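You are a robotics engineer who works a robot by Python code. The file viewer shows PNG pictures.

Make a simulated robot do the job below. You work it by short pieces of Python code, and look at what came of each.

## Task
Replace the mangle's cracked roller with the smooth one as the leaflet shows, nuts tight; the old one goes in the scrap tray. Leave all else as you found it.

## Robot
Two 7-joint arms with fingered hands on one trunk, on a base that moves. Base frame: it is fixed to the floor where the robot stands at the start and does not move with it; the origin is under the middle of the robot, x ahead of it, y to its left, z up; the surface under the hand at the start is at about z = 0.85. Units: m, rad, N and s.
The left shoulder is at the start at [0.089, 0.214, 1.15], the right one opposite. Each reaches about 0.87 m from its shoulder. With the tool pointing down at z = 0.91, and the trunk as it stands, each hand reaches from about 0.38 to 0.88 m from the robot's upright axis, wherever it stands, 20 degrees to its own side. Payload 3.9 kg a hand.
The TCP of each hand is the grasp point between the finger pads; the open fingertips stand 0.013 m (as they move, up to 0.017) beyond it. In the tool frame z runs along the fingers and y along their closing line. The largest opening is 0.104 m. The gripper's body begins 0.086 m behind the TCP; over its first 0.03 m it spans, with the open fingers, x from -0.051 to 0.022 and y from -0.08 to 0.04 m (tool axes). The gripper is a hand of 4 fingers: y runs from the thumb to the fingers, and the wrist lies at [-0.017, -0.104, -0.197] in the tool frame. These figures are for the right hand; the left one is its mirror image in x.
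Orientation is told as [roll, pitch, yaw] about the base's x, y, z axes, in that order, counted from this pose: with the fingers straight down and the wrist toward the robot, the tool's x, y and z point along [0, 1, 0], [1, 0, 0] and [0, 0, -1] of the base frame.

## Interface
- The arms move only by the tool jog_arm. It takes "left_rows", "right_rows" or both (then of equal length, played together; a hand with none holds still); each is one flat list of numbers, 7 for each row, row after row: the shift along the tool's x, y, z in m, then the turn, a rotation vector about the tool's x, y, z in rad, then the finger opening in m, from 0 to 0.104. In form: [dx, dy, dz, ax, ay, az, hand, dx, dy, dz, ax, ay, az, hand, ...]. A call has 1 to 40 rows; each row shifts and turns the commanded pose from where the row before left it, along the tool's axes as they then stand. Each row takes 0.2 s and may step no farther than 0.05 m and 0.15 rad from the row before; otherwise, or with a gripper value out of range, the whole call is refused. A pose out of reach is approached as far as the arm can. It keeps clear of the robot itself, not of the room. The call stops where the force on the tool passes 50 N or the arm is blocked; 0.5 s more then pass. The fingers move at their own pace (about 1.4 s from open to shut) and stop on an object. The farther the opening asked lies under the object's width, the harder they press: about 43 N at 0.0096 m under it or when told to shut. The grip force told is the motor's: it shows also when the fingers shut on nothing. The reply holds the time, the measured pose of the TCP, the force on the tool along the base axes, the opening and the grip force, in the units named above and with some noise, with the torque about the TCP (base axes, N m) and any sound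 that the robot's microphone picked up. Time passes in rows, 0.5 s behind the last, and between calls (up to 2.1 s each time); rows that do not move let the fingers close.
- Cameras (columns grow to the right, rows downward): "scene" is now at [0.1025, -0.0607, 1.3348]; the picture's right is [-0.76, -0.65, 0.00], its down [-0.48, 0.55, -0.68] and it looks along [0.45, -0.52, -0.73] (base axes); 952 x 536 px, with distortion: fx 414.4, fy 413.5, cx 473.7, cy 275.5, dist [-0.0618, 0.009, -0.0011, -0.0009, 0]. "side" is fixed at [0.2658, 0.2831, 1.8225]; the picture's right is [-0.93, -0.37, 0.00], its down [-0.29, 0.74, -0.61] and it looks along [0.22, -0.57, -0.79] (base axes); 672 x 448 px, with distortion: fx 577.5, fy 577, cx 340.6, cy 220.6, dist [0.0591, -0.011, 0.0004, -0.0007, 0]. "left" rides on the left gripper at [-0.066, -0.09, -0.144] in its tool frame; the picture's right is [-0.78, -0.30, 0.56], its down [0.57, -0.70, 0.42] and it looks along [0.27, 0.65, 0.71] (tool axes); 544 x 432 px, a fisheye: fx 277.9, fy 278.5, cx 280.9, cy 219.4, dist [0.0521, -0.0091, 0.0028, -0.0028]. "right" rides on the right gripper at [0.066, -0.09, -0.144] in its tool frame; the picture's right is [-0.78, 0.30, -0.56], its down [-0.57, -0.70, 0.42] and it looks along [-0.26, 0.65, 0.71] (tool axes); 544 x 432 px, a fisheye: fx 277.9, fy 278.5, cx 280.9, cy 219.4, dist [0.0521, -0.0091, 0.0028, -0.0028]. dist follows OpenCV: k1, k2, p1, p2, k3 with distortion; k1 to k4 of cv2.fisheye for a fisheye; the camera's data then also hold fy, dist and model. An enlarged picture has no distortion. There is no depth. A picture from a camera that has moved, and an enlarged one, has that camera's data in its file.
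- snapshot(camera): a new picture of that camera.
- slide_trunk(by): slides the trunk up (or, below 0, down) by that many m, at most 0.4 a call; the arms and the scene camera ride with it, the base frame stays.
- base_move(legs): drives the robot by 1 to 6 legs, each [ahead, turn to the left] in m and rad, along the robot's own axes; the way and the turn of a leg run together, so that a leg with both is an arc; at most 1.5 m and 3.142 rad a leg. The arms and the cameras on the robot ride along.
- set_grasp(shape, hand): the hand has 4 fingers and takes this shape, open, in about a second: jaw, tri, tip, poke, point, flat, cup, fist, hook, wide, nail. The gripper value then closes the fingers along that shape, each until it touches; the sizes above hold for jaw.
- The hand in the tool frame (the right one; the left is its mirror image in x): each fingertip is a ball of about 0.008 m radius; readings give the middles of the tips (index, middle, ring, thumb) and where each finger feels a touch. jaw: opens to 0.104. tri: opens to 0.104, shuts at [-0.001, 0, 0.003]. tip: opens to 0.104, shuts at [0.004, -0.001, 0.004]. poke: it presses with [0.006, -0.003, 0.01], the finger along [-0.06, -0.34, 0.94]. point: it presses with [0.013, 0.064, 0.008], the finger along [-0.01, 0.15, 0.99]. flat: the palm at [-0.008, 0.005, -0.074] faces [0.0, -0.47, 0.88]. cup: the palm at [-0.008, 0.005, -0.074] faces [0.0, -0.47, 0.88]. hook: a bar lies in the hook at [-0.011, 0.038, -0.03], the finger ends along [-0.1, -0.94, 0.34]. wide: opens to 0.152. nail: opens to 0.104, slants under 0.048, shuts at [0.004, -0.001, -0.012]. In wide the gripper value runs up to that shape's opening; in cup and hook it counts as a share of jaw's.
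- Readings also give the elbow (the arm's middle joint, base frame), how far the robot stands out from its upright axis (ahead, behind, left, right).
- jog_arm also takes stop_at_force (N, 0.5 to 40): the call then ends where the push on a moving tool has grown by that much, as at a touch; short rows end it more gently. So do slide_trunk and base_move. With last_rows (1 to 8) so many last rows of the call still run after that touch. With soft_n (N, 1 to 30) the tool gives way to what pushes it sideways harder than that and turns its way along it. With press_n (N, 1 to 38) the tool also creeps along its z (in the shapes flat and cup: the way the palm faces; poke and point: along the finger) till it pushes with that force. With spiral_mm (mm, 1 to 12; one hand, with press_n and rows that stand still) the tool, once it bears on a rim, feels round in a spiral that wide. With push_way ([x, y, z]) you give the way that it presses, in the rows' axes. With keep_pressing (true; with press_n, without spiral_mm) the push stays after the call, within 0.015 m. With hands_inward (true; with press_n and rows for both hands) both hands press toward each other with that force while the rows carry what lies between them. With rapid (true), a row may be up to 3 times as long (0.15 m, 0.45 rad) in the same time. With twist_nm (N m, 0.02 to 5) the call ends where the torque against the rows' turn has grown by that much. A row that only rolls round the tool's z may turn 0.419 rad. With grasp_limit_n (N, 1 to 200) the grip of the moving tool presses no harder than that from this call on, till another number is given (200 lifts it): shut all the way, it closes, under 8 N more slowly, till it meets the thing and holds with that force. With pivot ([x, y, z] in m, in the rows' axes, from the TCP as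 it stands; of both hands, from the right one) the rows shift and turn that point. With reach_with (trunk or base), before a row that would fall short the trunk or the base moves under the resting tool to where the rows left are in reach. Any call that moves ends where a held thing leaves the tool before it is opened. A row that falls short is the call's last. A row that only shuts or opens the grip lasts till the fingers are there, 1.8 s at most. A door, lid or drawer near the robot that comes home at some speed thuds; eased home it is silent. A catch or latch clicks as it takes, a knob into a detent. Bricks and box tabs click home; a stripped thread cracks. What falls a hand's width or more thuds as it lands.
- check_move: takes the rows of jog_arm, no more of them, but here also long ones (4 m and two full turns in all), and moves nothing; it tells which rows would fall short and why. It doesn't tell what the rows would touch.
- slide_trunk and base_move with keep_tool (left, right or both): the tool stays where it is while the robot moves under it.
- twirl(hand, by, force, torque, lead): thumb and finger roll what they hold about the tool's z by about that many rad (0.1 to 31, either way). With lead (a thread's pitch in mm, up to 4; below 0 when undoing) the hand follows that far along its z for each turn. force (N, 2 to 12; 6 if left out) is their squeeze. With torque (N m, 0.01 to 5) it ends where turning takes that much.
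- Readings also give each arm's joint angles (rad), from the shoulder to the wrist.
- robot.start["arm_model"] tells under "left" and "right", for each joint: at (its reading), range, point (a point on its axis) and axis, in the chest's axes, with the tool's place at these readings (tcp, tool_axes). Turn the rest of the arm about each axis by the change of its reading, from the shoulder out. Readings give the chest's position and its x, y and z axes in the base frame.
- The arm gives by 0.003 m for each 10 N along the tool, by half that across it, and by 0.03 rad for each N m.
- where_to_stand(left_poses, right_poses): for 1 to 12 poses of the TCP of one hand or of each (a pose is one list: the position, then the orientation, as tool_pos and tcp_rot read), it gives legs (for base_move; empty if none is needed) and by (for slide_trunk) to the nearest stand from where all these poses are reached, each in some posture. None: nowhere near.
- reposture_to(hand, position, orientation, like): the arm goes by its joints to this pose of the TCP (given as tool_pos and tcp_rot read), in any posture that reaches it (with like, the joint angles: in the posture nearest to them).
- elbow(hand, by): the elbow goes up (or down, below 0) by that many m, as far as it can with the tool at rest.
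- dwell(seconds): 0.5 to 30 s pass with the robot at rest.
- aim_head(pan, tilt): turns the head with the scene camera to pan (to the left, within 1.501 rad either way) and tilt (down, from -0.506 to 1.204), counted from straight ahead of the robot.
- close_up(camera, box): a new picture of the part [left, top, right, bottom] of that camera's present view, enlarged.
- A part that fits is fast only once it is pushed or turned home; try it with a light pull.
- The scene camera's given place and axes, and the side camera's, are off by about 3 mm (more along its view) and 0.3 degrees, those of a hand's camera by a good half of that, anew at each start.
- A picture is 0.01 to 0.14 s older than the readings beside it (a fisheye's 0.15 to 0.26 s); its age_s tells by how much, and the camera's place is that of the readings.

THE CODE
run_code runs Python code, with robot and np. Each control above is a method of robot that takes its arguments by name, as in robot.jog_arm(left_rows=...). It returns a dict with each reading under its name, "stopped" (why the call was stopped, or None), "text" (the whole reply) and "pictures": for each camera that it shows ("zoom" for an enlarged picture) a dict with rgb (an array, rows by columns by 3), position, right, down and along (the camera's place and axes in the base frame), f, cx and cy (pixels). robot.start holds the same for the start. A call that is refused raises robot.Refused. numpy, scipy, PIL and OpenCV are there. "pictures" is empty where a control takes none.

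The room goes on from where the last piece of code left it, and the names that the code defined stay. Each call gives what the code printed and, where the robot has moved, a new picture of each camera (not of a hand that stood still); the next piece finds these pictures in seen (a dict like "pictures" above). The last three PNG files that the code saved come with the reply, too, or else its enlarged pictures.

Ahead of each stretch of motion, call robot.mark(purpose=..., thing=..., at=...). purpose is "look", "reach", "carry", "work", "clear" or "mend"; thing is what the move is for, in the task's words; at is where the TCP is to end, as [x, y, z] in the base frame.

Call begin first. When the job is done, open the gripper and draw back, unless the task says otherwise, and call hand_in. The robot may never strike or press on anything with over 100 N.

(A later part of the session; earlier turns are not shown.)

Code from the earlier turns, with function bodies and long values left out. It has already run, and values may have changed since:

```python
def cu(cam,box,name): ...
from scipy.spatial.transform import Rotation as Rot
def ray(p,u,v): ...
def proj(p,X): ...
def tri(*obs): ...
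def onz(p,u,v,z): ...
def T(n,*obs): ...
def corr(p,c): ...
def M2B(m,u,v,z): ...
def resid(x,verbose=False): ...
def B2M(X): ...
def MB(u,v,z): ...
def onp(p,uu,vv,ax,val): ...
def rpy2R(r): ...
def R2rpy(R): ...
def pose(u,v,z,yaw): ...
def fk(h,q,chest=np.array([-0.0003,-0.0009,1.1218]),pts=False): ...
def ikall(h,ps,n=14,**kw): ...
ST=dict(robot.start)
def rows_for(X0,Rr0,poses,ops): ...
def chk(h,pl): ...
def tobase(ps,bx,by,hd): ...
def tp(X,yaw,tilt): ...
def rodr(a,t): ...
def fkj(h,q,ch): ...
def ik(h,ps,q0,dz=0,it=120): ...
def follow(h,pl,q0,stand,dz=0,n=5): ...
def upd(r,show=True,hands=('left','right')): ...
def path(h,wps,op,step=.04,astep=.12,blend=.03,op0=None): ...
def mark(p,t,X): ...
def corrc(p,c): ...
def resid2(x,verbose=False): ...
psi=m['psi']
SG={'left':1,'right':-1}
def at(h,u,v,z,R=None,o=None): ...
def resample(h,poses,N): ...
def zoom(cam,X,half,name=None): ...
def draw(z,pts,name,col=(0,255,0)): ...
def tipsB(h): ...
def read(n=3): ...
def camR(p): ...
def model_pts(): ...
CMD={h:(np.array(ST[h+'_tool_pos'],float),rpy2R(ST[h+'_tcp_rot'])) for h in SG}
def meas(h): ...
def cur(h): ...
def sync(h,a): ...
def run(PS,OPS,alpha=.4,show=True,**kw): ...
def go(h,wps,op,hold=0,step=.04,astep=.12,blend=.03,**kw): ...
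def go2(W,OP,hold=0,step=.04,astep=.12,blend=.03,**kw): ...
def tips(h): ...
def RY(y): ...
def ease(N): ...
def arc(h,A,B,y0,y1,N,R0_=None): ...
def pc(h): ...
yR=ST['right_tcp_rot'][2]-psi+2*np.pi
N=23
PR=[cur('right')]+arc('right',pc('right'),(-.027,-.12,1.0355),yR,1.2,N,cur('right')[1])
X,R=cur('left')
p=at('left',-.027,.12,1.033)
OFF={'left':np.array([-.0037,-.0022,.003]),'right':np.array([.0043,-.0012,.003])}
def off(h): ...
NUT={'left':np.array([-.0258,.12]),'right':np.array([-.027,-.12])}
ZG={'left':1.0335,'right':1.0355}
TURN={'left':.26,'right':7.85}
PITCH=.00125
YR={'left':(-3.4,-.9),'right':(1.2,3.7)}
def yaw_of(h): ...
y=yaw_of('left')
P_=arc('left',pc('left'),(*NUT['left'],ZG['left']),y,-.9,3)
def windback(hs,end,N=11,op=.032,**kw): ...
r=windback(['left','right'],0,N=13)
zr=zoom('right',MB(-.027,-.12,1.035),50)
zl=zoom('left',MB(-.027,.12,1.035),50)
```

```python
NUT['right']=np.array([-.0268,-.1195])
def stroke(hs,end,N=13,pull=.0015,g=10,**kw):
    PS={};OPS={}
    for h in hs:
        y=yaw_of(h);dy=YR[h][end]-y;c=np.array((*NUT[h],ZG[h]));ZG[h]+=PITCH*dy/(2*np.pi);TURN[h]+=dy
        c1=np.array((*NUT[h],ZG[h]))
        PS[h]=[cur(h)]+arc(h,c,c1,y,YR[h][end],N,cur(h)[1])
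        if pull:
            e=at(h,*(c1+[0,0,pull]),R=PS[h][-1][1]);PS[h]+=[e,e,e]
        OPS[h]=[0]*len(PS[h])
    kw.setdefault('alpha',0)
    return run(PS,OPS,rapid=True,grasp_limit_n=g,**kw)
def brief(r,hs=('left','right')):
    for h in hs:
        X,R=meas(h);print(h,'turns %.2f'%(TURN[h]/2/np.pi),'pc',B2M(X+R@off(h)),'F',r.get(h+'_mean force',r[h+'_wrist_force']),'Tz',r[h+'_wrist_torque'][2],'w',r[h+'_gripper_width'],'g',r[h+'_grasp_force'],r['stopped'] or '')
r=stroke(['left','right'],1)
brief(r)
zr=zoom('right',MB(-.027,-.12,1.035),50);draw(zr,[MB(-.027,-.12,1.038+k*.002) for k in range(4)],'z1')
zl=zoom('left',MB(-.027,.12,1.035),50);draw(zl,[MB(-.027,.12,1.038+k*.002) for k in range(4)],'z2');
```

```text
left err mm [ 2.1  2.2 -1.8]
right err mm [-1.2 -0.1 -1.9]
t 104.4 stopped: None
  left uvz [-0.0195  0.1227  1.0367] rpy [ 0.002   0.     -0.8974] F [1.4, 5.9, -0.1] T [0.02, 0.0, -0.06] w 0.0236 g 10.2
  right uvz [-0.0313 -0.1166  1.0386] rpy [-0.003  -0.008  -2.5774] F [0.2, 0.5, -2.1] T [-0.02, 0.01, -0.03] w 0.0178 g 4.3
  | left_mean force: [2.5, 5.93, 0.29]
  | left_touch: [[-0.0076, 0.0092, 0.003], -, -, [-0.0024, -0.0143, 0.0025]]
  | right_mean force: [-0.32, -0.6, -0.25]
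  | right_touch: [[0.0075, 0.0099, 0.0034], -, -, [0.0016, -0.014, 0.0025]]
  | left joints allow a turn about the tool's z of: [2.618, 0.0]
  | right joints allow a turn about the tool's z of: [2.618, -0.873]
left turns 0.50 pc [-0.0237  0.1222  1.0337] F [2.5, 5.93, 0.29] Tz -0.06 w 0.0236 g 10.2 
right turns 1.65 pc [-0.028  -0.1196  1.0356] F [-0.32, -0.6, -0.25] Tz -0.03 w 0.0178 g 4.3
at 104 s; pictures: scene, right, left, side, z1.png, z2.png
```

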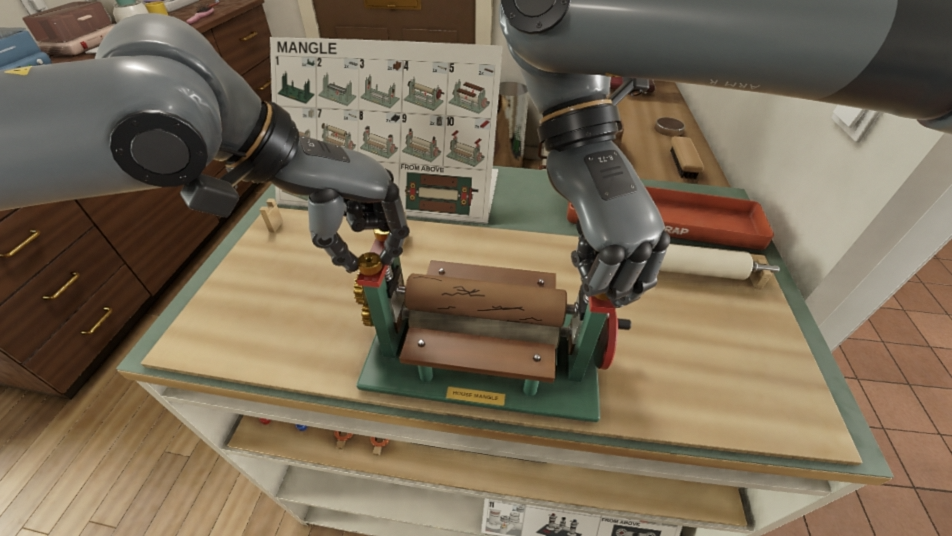

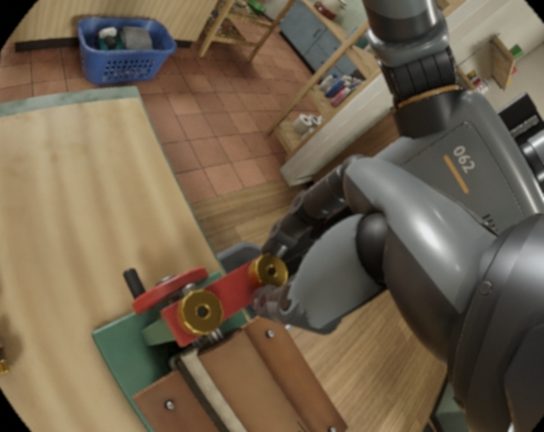

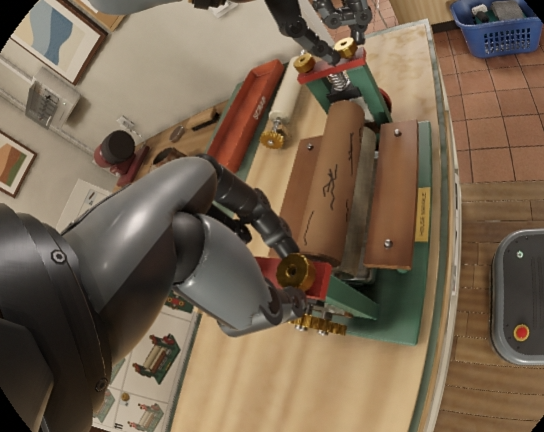

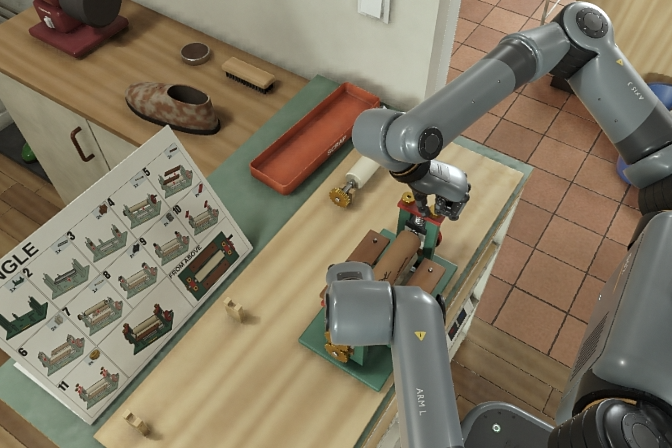

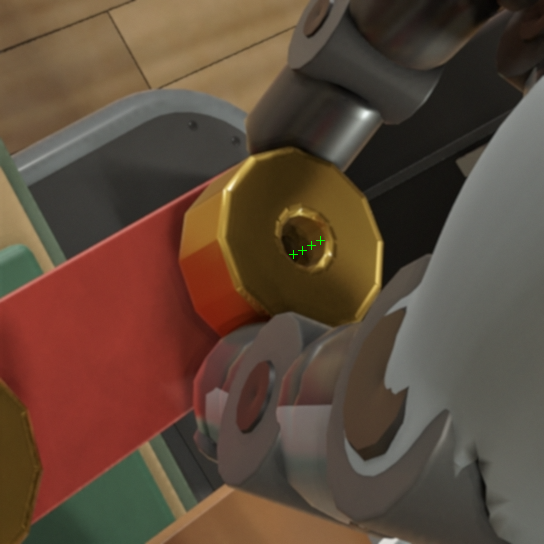

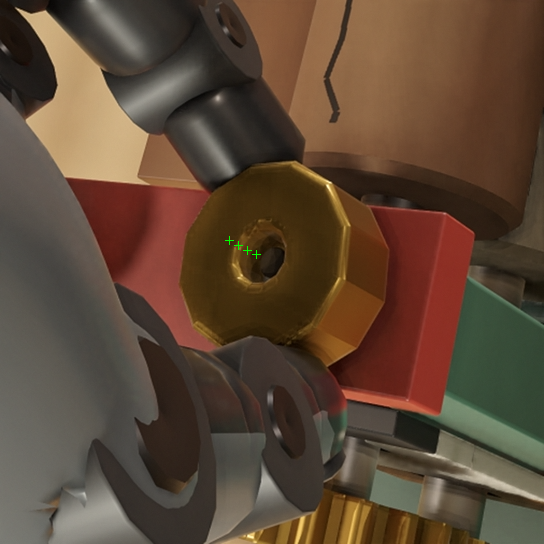

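```python
za=zoom('left',MB(0,-.12,1.035),40);draw(za,[MB(a,-.12,1.0382+k*.002) for k in range(4) for a in(-.027,.027)],'z1')
zb=zoom('right',MB(0,-.12,1.035),65);draw(zb,[MB(a,-.12,1.0382+k*.002) for k in range(4) for a in(-.027,.027)],'z2')
zs=zoom('scene',MB(-.027,0,.99),100);draw(zs,model_pts(),'z3');
```

```text
at 104 s; pictures: z1.png, z2.png, z3.png
```

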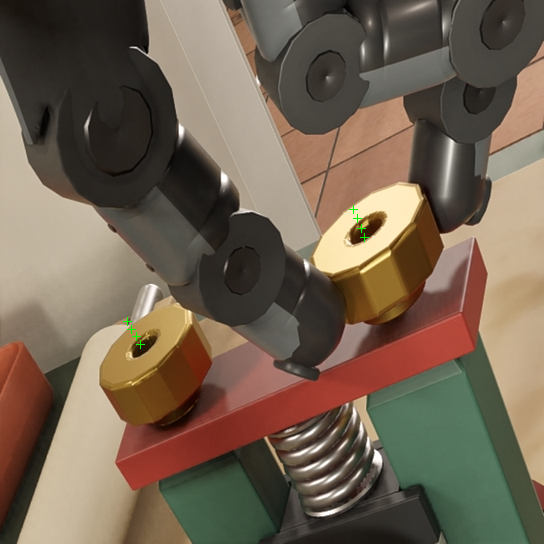

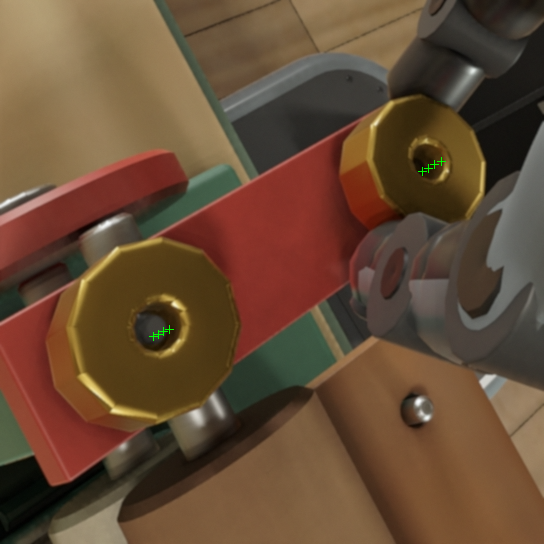

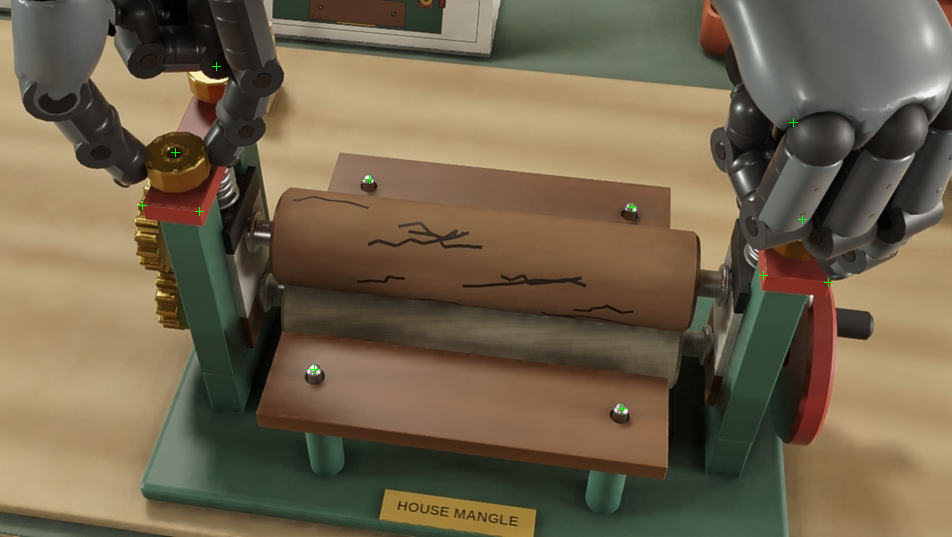

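```python
NUT['left']=np.array([-.025,.121]);NUT['right']=np.array([-.027,-.1197])
def stroke(hs,end,N=13,pull=.004,g=10,**kw):
    PS={};OPS={}
    for h in hs:
        y=yaw_of(h);dy=YR[h][end]-y;c=np.array((*NUT[h],ZG[h]));ZG[h]+=PITCH*dy/(2*np.pi);TURN[h]+=dy
        c1=np.array((*NUT[h],ZG[h]))
        A=arc(h,c,c1,y,YR[h][end],N,cur(h)[1])
        A=[(X+np.array([0,0,pull*np.clip((k+1-N*.55)/(N*.45),0,1)]),R) for k,(X,R) in enumerate(A)]
        PS[h]=[cur(h)]+A+[A[-1]]*2
        OPS[h]=[0]*len(PS[h])
    kw.setdefault('alpha',0)
    return run(PS,OPS,rapid=True,grasp_limit_n=g,**kw)
def cycle(hs,pull=.004):
    r=windback(hs,0,N=10,alpha=.15,show=False)
    if r['stopped']: print('WB',r['stopped']);return r
    r=stroke(hs,1,pull=pull,show=False)
    for h in hs: print('  z cmd %.4f'%pc(h)[2],end=' ');brief(r,[h])
    return r
r=cycle(['left','right'])
za=zoom('left',MB(0,-.12,1.035),40);draw(za,[MB(a,-.12,1.0382+k*.002) for k in range(4) for a in(-.027,.027)],'z1');
```

```text
z cmd 1.0385 left turns 0.90 pc [-0.0232  0.1191  1.0351] F [-0.63, 5.38, -2.12] Tz -0.08 w 0.0177 g 10.2 
  z cmd 1.0405 right turns 2.04 pc [-0.0264 -0.1184  1.0378] F [0.03, -4.44, -4.44] Tz -0.02 w 0.0177 g 10.4
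at 113 s; pictures: scene, left, side, z1.png
```

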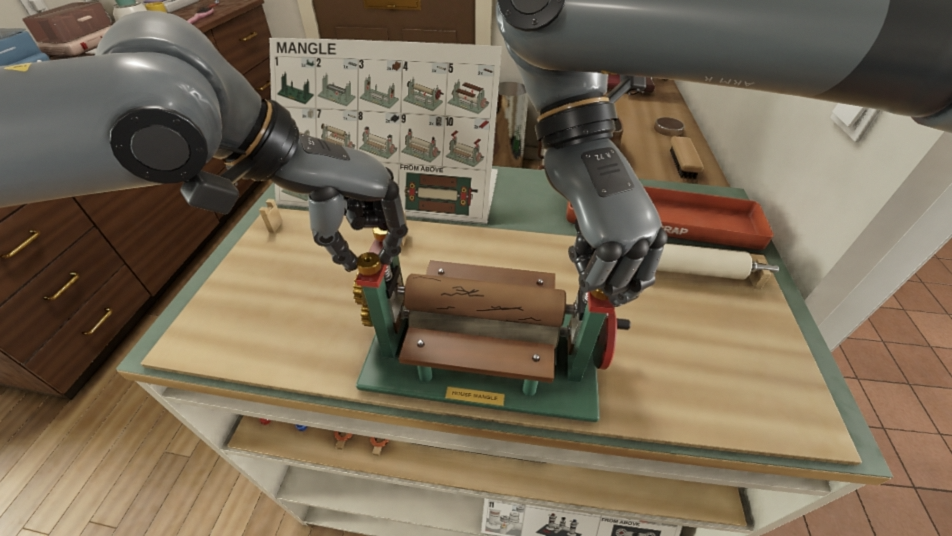

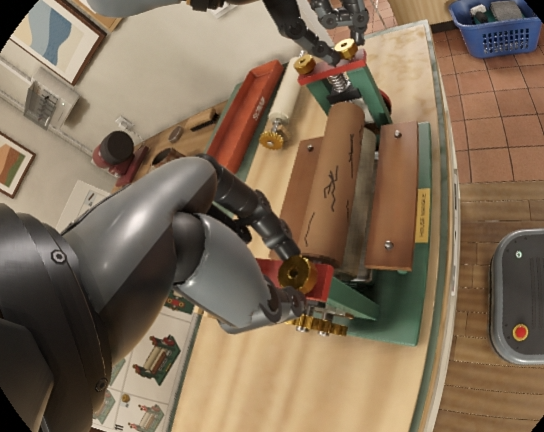

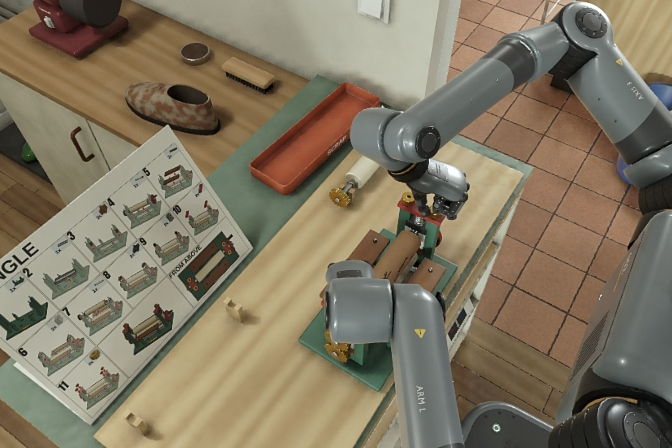

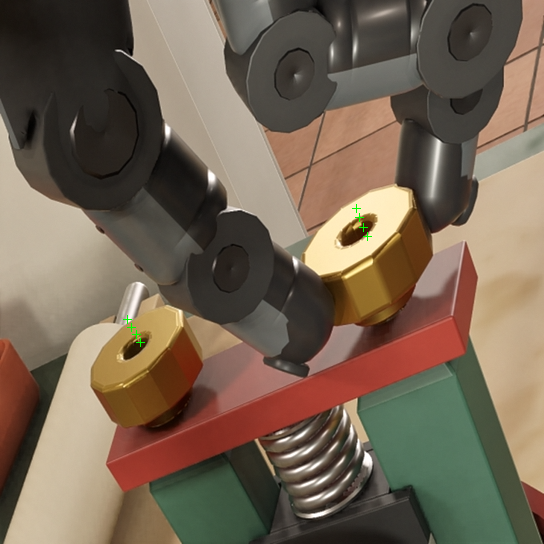

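```python
for i in range(3):
    r=cycle(['left','right'],pull=.0048)
    if r['stopped'] or max(r['left_mean force'][2],r['right_mean force'][2])>-1.3: break
za=zoom('left',MB(0,-.12,1.035),40);draw(za,[MB(a,-.12,1.0382+k*.002) for k in range(4) for a in(-.027,.027)],'z1');
```

```text
z cmd 1.0398 left turns 1.30 pc [-0.0231  0.1243  1.0362] F [1.01, 5.12, -5.68] Tz -0.08 w 0.0216 g 9.7 
  z cmd 1.0418 right turns 2.44 pc [-0.0258 -0.1186  1.038 ] F [-0.75, -3.12, -6.38] Tz -0.06 w 0.0164 g 10.2 
  z cmd 1.0403 left turns 1.70 pc [-0.0225  0.1222  1.0358] F [0.84, 4.4, -5.08] Tz -0.07 w 0.0199 g 9.9 
  z cmd 1.0423 right turns 2.84 pc [-0.0265 -0.1172  1.0394] F [-3.03, 0.19, -5.81] Tz -0.05 w 0.0195 g 9.7 
  z cmd 1.0408 left turns 2.10 pc [-0.0236  0.1217  1.0375] F [1.29, 6.65, -4.36] Tz -0.06 w 0.0177 g 10.4 
  z cmd 1.0428 right turns 3.24 pc [-0.026  -0.1181  1.0395] F [-3.04, -4.77, -5.73] Tz -0.03 w 0.017 g 9.9
at 138 s; pictures: scene, side, z1.png
```

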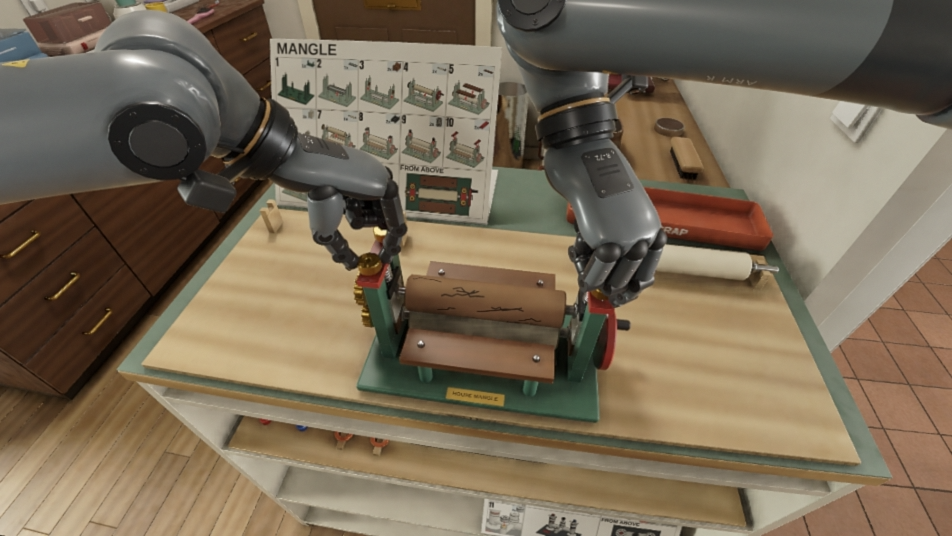

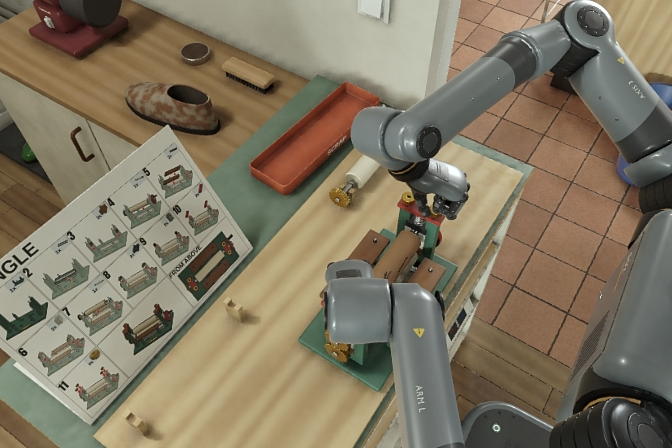

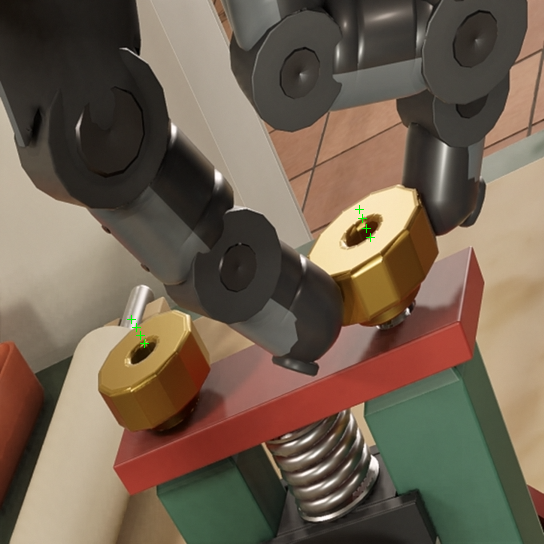

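```python
PITCH=.001
NUT['left']=np.array([-.025,.1218]);NUT['right']=np.array([-.0274,-.1203]);ZG['right']-=.0005
for i in range(4):
    r=cycle(['left','right'],pull=.0045)
    if r['stopped'] or max(r['left_mean force'][2],r['right_mean force'][2])>-1.3: break
za=zoom('left',MB(0,-.12,1.035),40);draw(za,[MB(a,-.12,1.0382+k*.002) for k in range(4) for a in(-.027,.027)],'z1');
```

```text
z cmd 1.0409 left turns 2.49 pc [-0.0253  0.1208  1.0375] F [-3.58, 3.39, -5.22] Tz -0.01 w 0.0183 g 10.2 
  z cmd 1.0424 right turns 3.64 pc [-0.0282 -0.1198  1.0411] F [-2.87, -5.75, -5.58] Tz -0.06 w 0.0187 g 10.1 
  z cmd 1.0413 left turns 2.89 pc [-0.0245  0.1214  1.0381] F [-3.88, 1.9, -5.62] Tz -0.06 w 0.0176 g 10.3 
  z cmd 1.0428 right turns 4.03 pc [-0.0283 -0.1178  1.0415] F [-1.72, -2.69, -0.29] Tz -0.02 w 0.021 g 9.7
at 155 s; pictures: scene, right, side, z1.png
```

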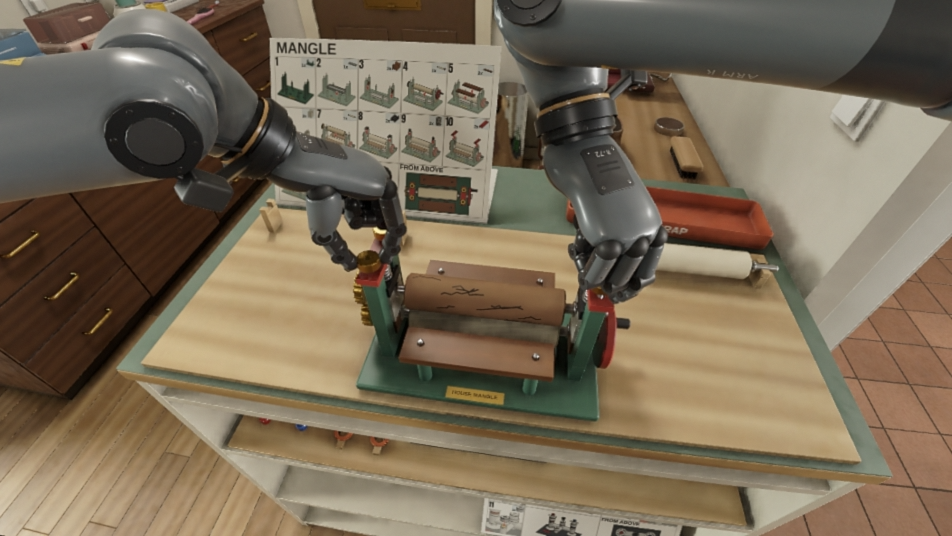

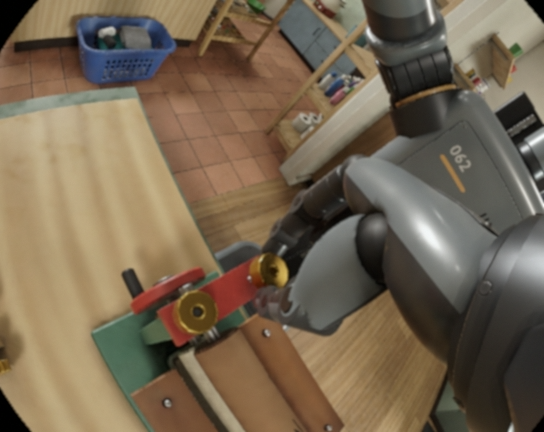

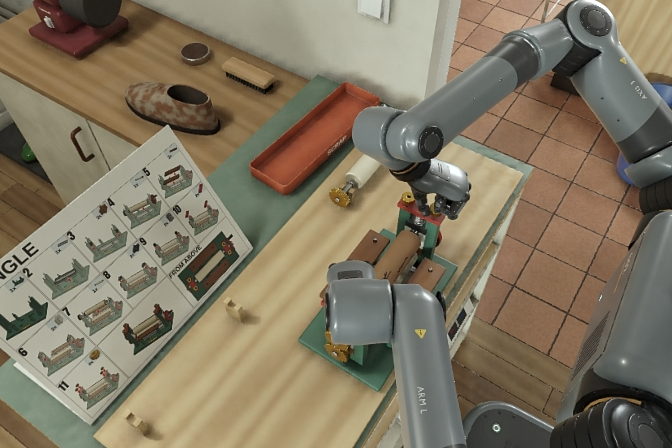

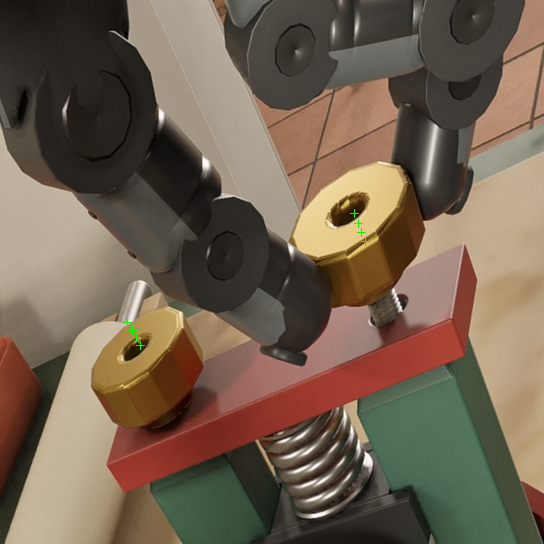

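```python
ZT=.858
LAYV={'left':.25,'right':-.27}
LAYU={'near':-.052,'far':.002,'spring':.05,'cap':.098}
HOME={'left':-np.pi/2,'right':np.pi/2}
def via(h,pts,**kw):
    """pts: (u,v,z,yaw) of pinch centre"""
    W=[];y0=yaw_of(h);prev=np.array([*pc(h),y0])
    return path(h,[at(h,u,v,z,R=RY(y)) for u,v,z,y in pts],0,**kw)[0]
def wb_poses(h,end,N=10):
    c=(*NUT[h],ZG[h]);y=yaw_of(h)
    return [cur(h),at(h,*c,R=cur(h)[1])]+arc(h,c,c,y,YR[h][end],N,cur(h)[1])
def st_poses(h,end,N=13,pull=.0045):
    y=yaw_of(h);dy=YR[h][end]-y;c=np.array((*NUT[h],ZG[h]));ZG[h]+=PITCH*dy/(2*np.pi);TURN[h]+=dy
    c1=np.array((*NUT[h],ZG[h]));A=arc(h,c,c1,y,YR[h][end],N,cur(h)[1])
    A=[(X+np.array([0,0,pull*np.clip((k+1-N*.55)/(N*.45),0,1)]),R) for k,(X,R) in enumerate(A)]
    return [cur(h)]+A+[A[-1]]*2
def both(D,**kw):
    N=max(len(p) for p,o in D.values());PS={};OPS={}
    for h,(p,o) in D.items():
        o=list(o) if isinstance(o,(list,tuple)) else [o]*len(p)
        PS[h]=p+[p[-1]]*(N-len(p));OPS[h]=o+[o[-1]]*(N-len(o))
    return run(PS,OPS,**kw)
def lift(h,dz,n):
    X,R=cur(h);return [(X+np.array([0,0,dz*(k+1)/n]),R) for k in range(n)]
def then(h,first,fn):
    keep=CMD[h];CMD[h]=first[-1]
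    try: return first+fn()
    finally: CMD[h]=keep
h='right';mark('carry','nut',at(h,LAYU['near'],LAYV[h],.88)[0])
PR=then(h,lift(h,.018,3),lambda:via(h,[(-.03,-.125,1.075,3.55),(-.045,-.23,1.05,2.5),(LAYU['near'],LAYV[h],.94,HOME[h]),(LAYU['near'],LAYV[h],.881,HOME[h])],step=.04,astep=.22))
print(len(PR))
r=both({'right':(PR,0),'left':(wb_poses('left',0),.032)},rapid=True,alpha=.2)
zr=zoom('right',MB(LAYU['near'],LAYV[h],.88),50,'z1');zs=zoom('scene',MB(LAYU['near'],LAYV[h],.88),36,'z2')
```

```text
16
right err mm [ 0.1  2.9 -3.8]
left err mm [ 2.4 -0.3 -1.6]
t 160.5 stopped: None
  right uvz [-0.0476 -0.2659  0.8802] rpy [0.007  0.002  1.5686] F [0.3, -0.1, -0.8] T [-0.02, 0.01, 0.02] w 0.0207 g 4.4
  left uvz [-0.0257  0.1184  1.0382] rpy [-0.004  -0.003   2.8796] F [-0.4, -0.6, 0.2] T [-0.02, 0.01, 0.0] w 0.0333 g 0.0
  | right_touch: [[0.0069, 0.0083, 0.0036], -, -, [0.0018, -0.0141, 0.0033]]
  | left joints allow a turn about the tool's z of: [0.873, -2.443]
  | right joints allow a turn about the tool's z of: [0.349, -2.793]
at 160 s; pictures: scene, right, left, side, z1.png, z2.png
```

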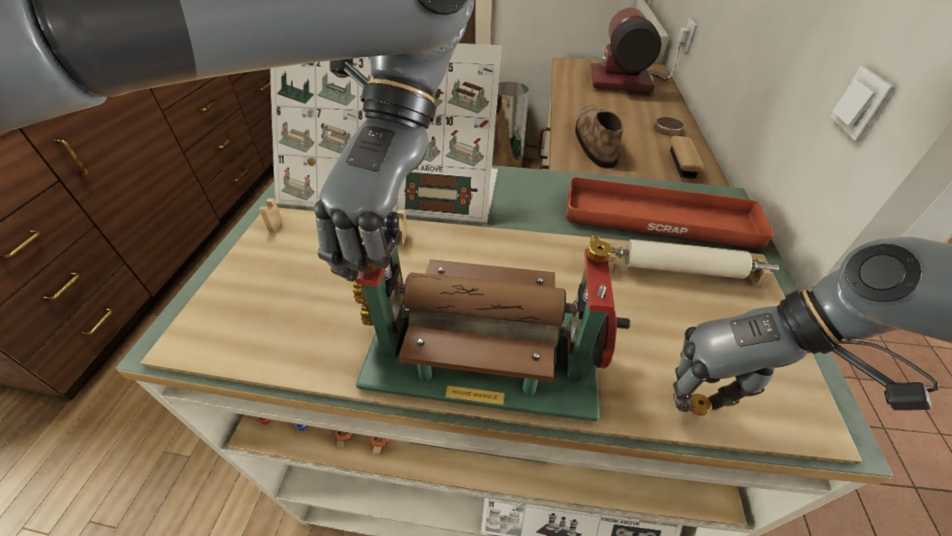

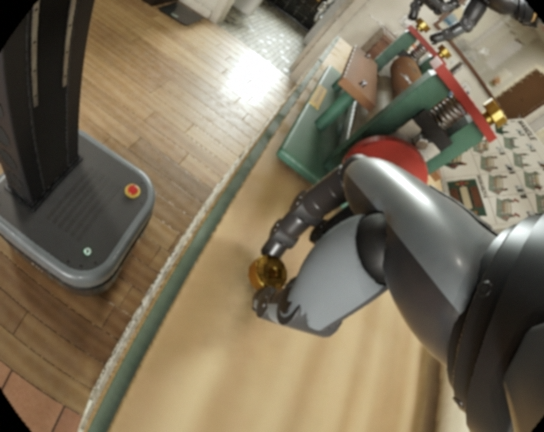

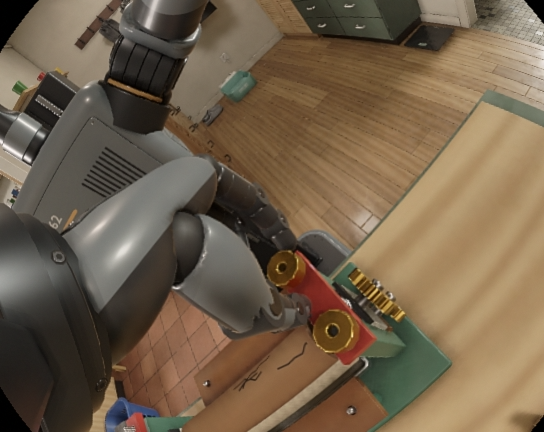

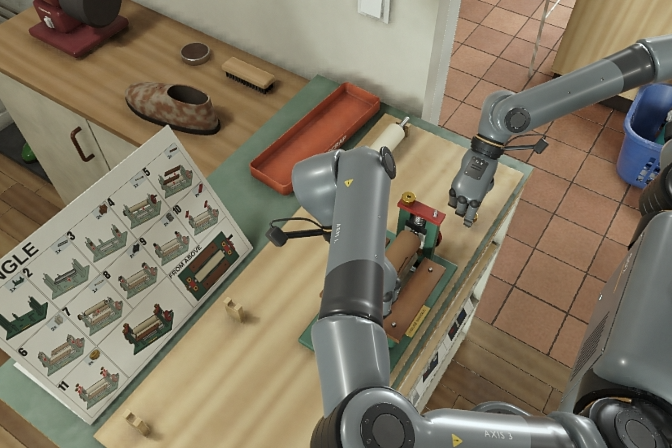

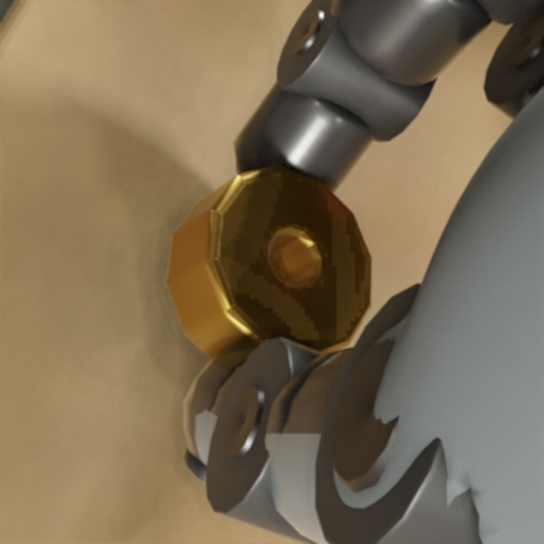

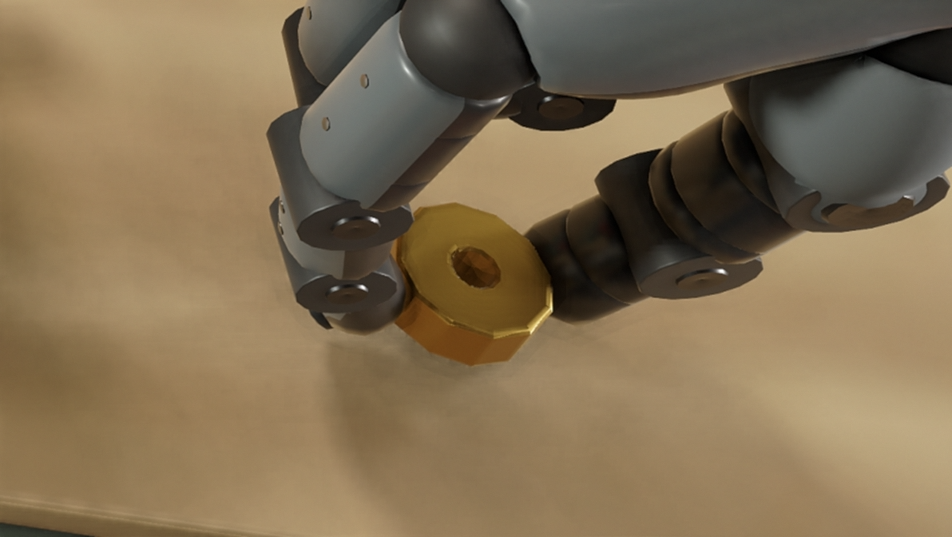

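```python
def down(h,dz,f=2.5,step=.002,op=0,**kw):
    n=int(np.ceil(abs(dz)/step));P_=lift(h,-dz,n)
    return run({h:P_},{h:[op]*n},stop_at_force=f,**kw)
def mpc(h):
    X,R=meas(h);return B2M(X+R@off(h))
r=down('right',.016,2)
print(mpc('right'),tips('right'))
zs=zoom('scene',MB(LAYU['near'],LAYV[h],.87),36,'z1');zr=zoom('right',MB(LAYU['near'],LAYV[h],.87),50,'z2')
```

```text
right err mm [-2.3  2.7  6. ]
t 162.3 stopped: stopped in row 7 (right hand): the force on the tool changed by as much as was asked; the commanded pose now lies on the row's line, as far along as the tool got
  right uvz [-0.05   -0.2655  0.8732] rpy [0.007  0.002  1.5696] F [-0.6, -0.7, 0.4] T [0.01, -0.01, -0.02] w 0.0226 g 5.3
  | right_touch: [[0.0057, 0.0094, 0.004], -, -, [0.0005, -0.0152, 0.0022]]
  | right joints allow a turn about the tool's z of: [0.349, -2.793]
  | stopped in row 7 (right hand): the force on the tool changed by as much as was asked; the commanded pose now lies on the row's line, as far along as the tool got
[-0.0543 -0.2667  0.8702] [[-0.058  -0.2498  0.8696]
 [-0.0494 -0.2865  0.8706]]
at 162 s; pictures: scene, right, side, z1.png, z2.png
```

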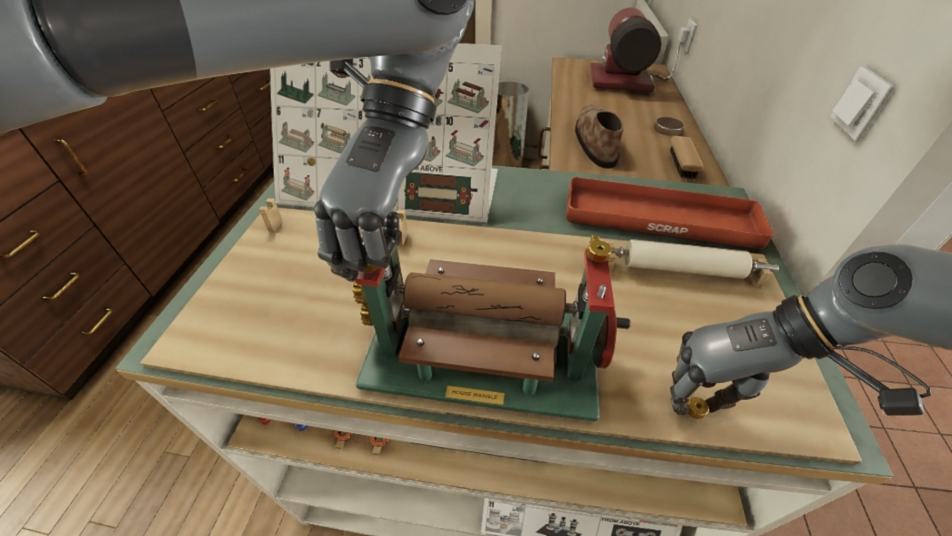

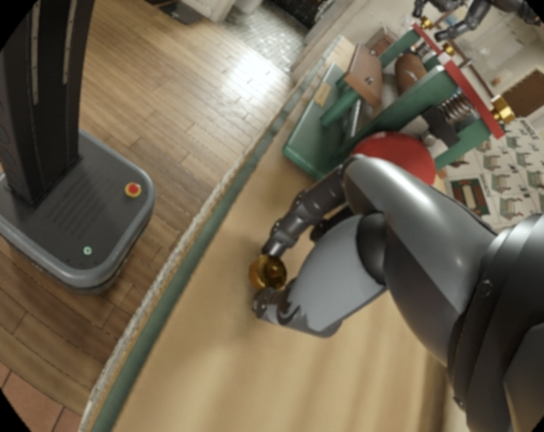

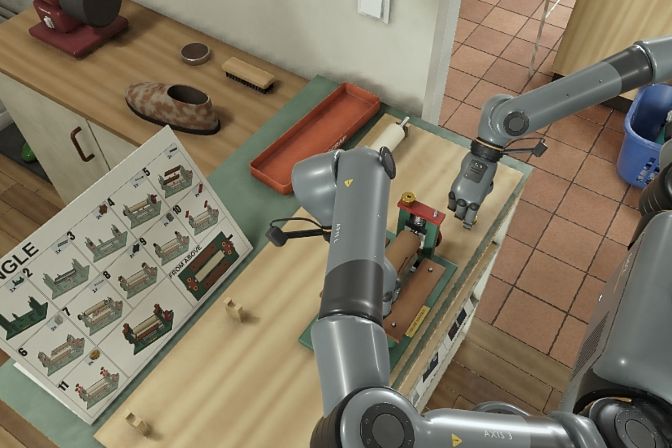

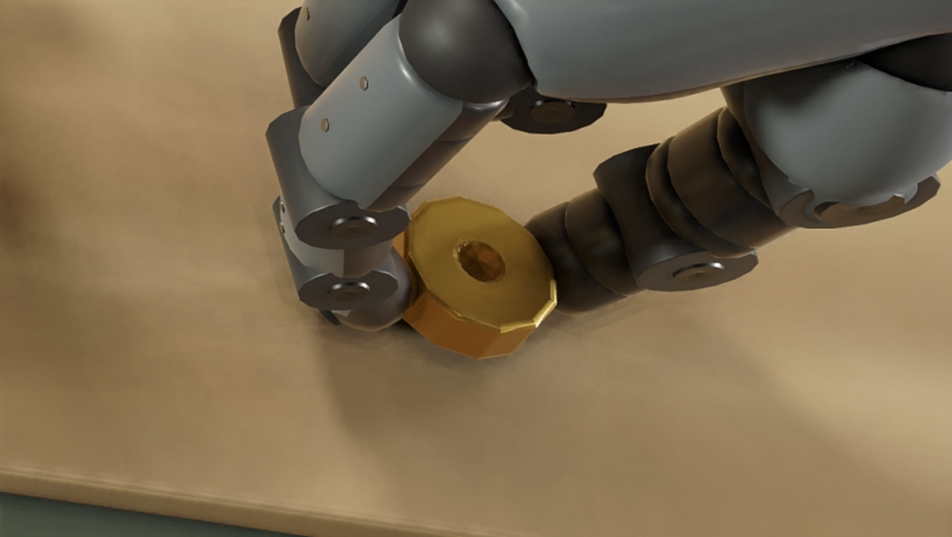

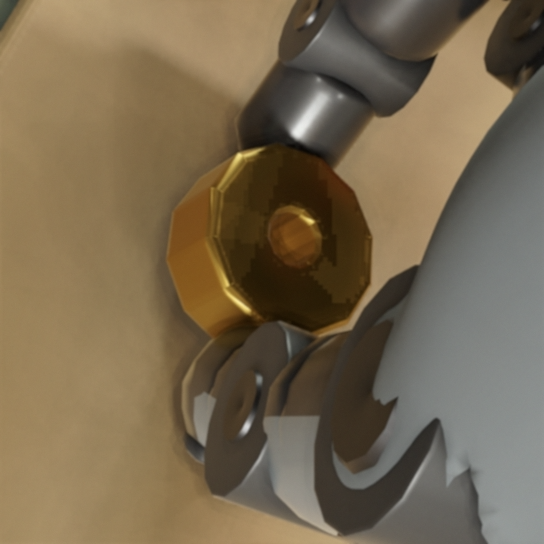

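```python
LAID={('right','near'):mpc('right')}
def run(PS,OPS,alpha=.3,show=True,**kw):
    a={h+'_rows':rows_for(*cur(h),PS[h],OPS[h]) for h in PS}
    r=upd(robot.jog_arm(**a,**kw),False)
    for h in PS:
        start=CMD[h];CMD[h]=PS[h][-1];err=B2M(meas(h)[0])-B2M(CMD[h][0])
        if r['stopped']:
            L=[start]+PS[h];Xm,Rm=meas(h);best=None
            for (Xa,Ra),(Xb,Rb) in zip(L[:-1],L[1:]):
                rv=Rot.from_matrix(Rb@Ra.T).as_rotvec()
                for t in np.linspace(0,1,9):
                    X=Xa+(Xb-Xa)*t;R=Rot.from_rotvec(rv*t).as_matrix()@Ra
                    c=np.linalg.norm(X-Xm)+.1*Rot.from_matrix(R@Rm.T).magnitude()
                    if best is None or c<best[0]: best=(c,X,R)
            CMD[h]=best[1:];err=B2M(meas(h)[0])-B2M(CMD[h][0]);sync(h,alpha)
        elif kw.get('press_n') or kw.get('soft_n'): sync(h,1)
        else: sync(h,alpha)
        if show: print(h,'err mm',np.round(err*1000,1))
    upd(r,False)
    if show:
        print('t',r['time'],'stopped:',r['stopped'])
        for h in PS: print(' ',h,'pc',mpc(h),'rpy',np.array(r[h+'_tcp_rot'])-[0,0,psi],'F',r.get(h+'_mean force',r[h+'_wrist_force']),'T',r[h+'_wrist_torque'],'w',r[h+'_gripper_width'],'g',r[h+'_grasp_force'])
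        known=('time','left','right','trunk travel','robot x','stands out','chest','head pan','stopped')
        for ln in r.get('text','').split('\n'):
            if ln and not ln.startswith(known): print('  |',ln)
    return r
def to_nut(h,u,z,y):
    s=SG[h];p=pc(h)
    P1=[cur(h)]+lift(h,.02,2)
    P2=then(h,P1,lambda:via(h,[(p[0]*.7+u*.3,p[1]-s*.02,1.0,(HOME[h]+y)/2),(u,s*.17,1.08,y),(u,NUT[h][1],1.075,y),(u,NUT[h][1],z+.02,y)],step=.045,astep=.2))
    return then(h,P2,lambda:lift(h,-.008,1)+lift(h,-.015,1)+lift(h,-.02,1))
h='right';NUT[h]=np.array([.027,-.12]);ZG[h]=1.034;TURN[h]=0
mark('reach','nut',at(h,*NUT[h],ZG[h])[0])
PR=to_nut(h,.027,ZG[h]+.001,1.2);print(len(PR))
r=both({'right':(PR,.034),'left':(st_poses('left',1),0)},rapid=True,alpha=.2,grasp_limit_n=10)
brief(r,['left'])
zr=zoom('right',MB(.027,-.12,1.035),50);draw(zr,[MB(.027,-.12,1.0382)],'z1');zs=zoom('scene',MB(LAYU['near'],LAYV[h],.87),36,'z2')
```

```text
14
right err mm [ 1.9 -0.2  0.8]
left err mm [ 0.2 -1.4 -2.8]
t 166.9 stopped: None
  right pc [ 0.0289 -0.1202  1.0358] rpy [-0.004   0.002   1.2006] F [0.07, 0.16, -0.22] T [0.03, 0.01, -0.01] w 0.035 g 0.0
  left pc [-0.0248  0.1204  1.0389] rpy [-0.009   0.002  -0.8994] F [-3.91, 2.75, -6.09] T [-0.01, -0.03, -0.04] w 0.0188 g 10.0
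left turns 3.29 pc [-0.0248  0.1204  1.0389] F [-3.91, 2.75, -6.09] Tz -0.04 w 0.0188 g 10.0
at 167 s; pictures: scene, right, left, side, z1.png, z2.png
```

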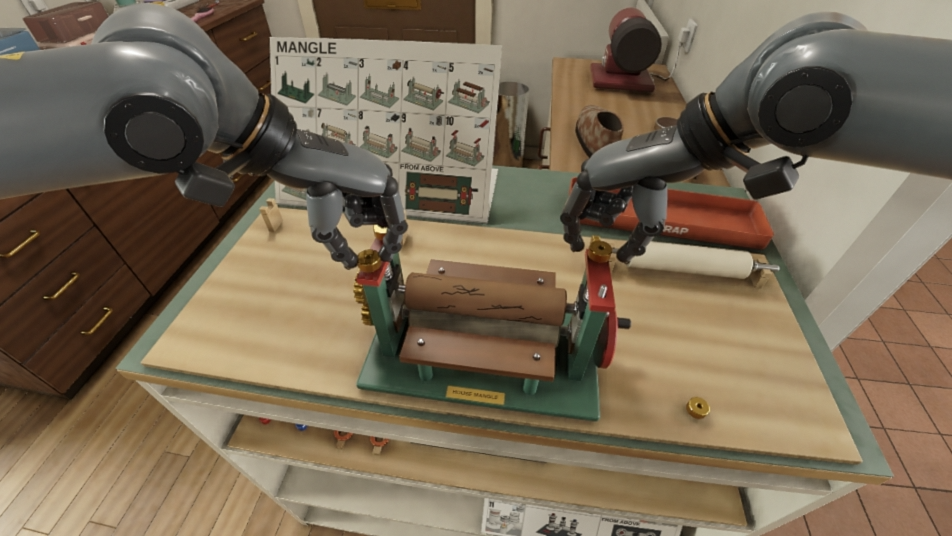

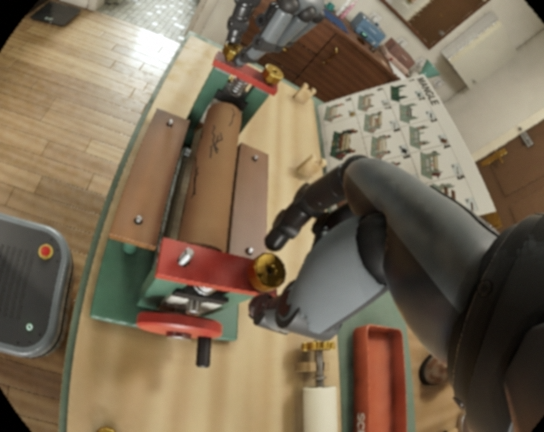

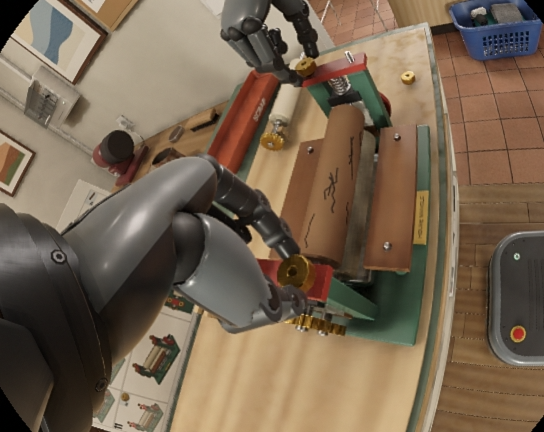

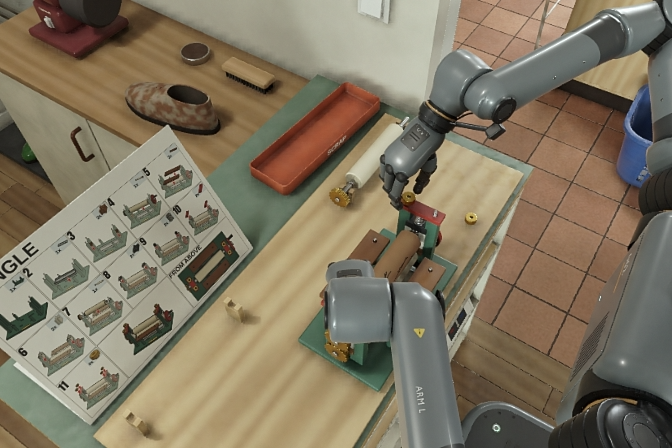

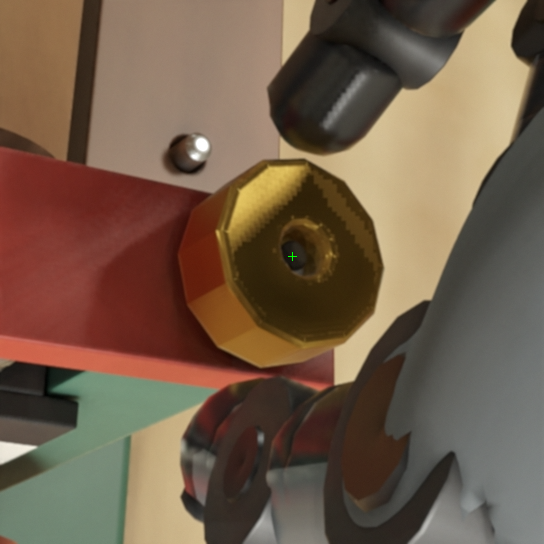

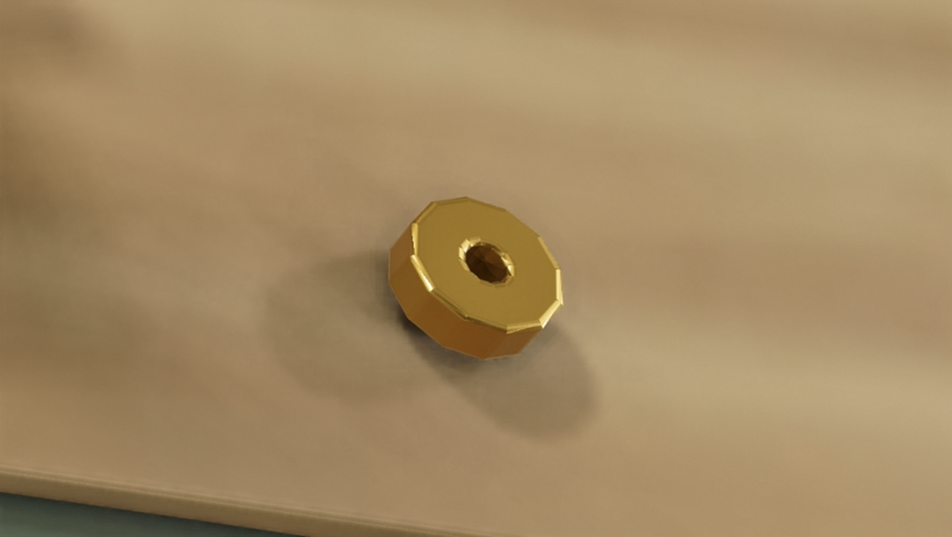

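```python
mark('work','nuts',at('right',*NUT['right'],ZG['right'])[0])
r=both({'right':(st_poses('right',1,pull=0),0)},rapid=True,alpha=0,grasp_limit_n=12,show=False);brief(r,['right'])
def cycle(hs,pull,end=1,g=10):
    r=both({h:(wb_poses(h,1-end),.032) for h in hs},rapid=True,alpha=.15,show=False)
    if r['stopped']: print('WB',r['stopped']);return r
    r=both({h:(st_poses(h,end,pull=pull[h]),0) for h in hs},rapid=True,alpha=0,grasp_limit_n=g,show=False)
    for h in hs: print('  z cmd %.4f'%pc(h)[2],end=' ');brief(r,[h])
    return r
NUT['left']=np.array([-.026,.1215])
for i in range(3):
    r=cycle(['left','right'],{'left':.0045,'right':0})
    if r['stopped'] or r['left_mean force'][2]>-1.5: break
zl=zoom('left',MB(-.027,.12,1.04),50,'z1');zs=zoom('scene',MB(-.027,.12,1.035),36,'z2')
```

```text
right turns 0.40 pc [ 0.0271 -0.1181  1.035 ] F [0.37, 1.38, 2.14] Tz 0.04 w 0.0213 g 12.3 
  z cmd 1.0421 left turns 3.69 pc [-0.0254  0.1215  1.0382] F [-3.87, 1.38, -3.95] Tz 0.0 w 0.0195 g 9.7 
  z cmd 1.0348 right turns 0.80 pc [ 0.0279 -0.1187  1.0335] F [2.41, -1.39, 0.1] Tz -0.03 w 0.0198 g 10.3 
  z cmd 1.0425 left turns 4.09 pc [-0.0265  0.1202  1.0396] F [-4.23, 3.07, -6.17] Tz -0.07 w 0.0177 g 10.0 
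  z cmd 1.0352 right turns 1.19 pc [ 0.0274 -0.118   1.0342] F [0.09, -2.1, -0.31] Tz -0.02 w 0.0216 g 9.9 
  z cmd 1.0429 left turns 4.48 pc [-0.0237  0.1218  1.0398] F [2.25, 4.04, -5.17] Tz -0.08 w 0.0182 g 9.9 
  z cmd 1.0356 right turns 1.59 pc [ 0.0271 -0.117   1.0337] F [-1.79, -2.96, 1.04] Tz -0.07 w 0.0216 g 10.0
at 198 s; pictures: scene, right, side, z1.png, z2.png
```

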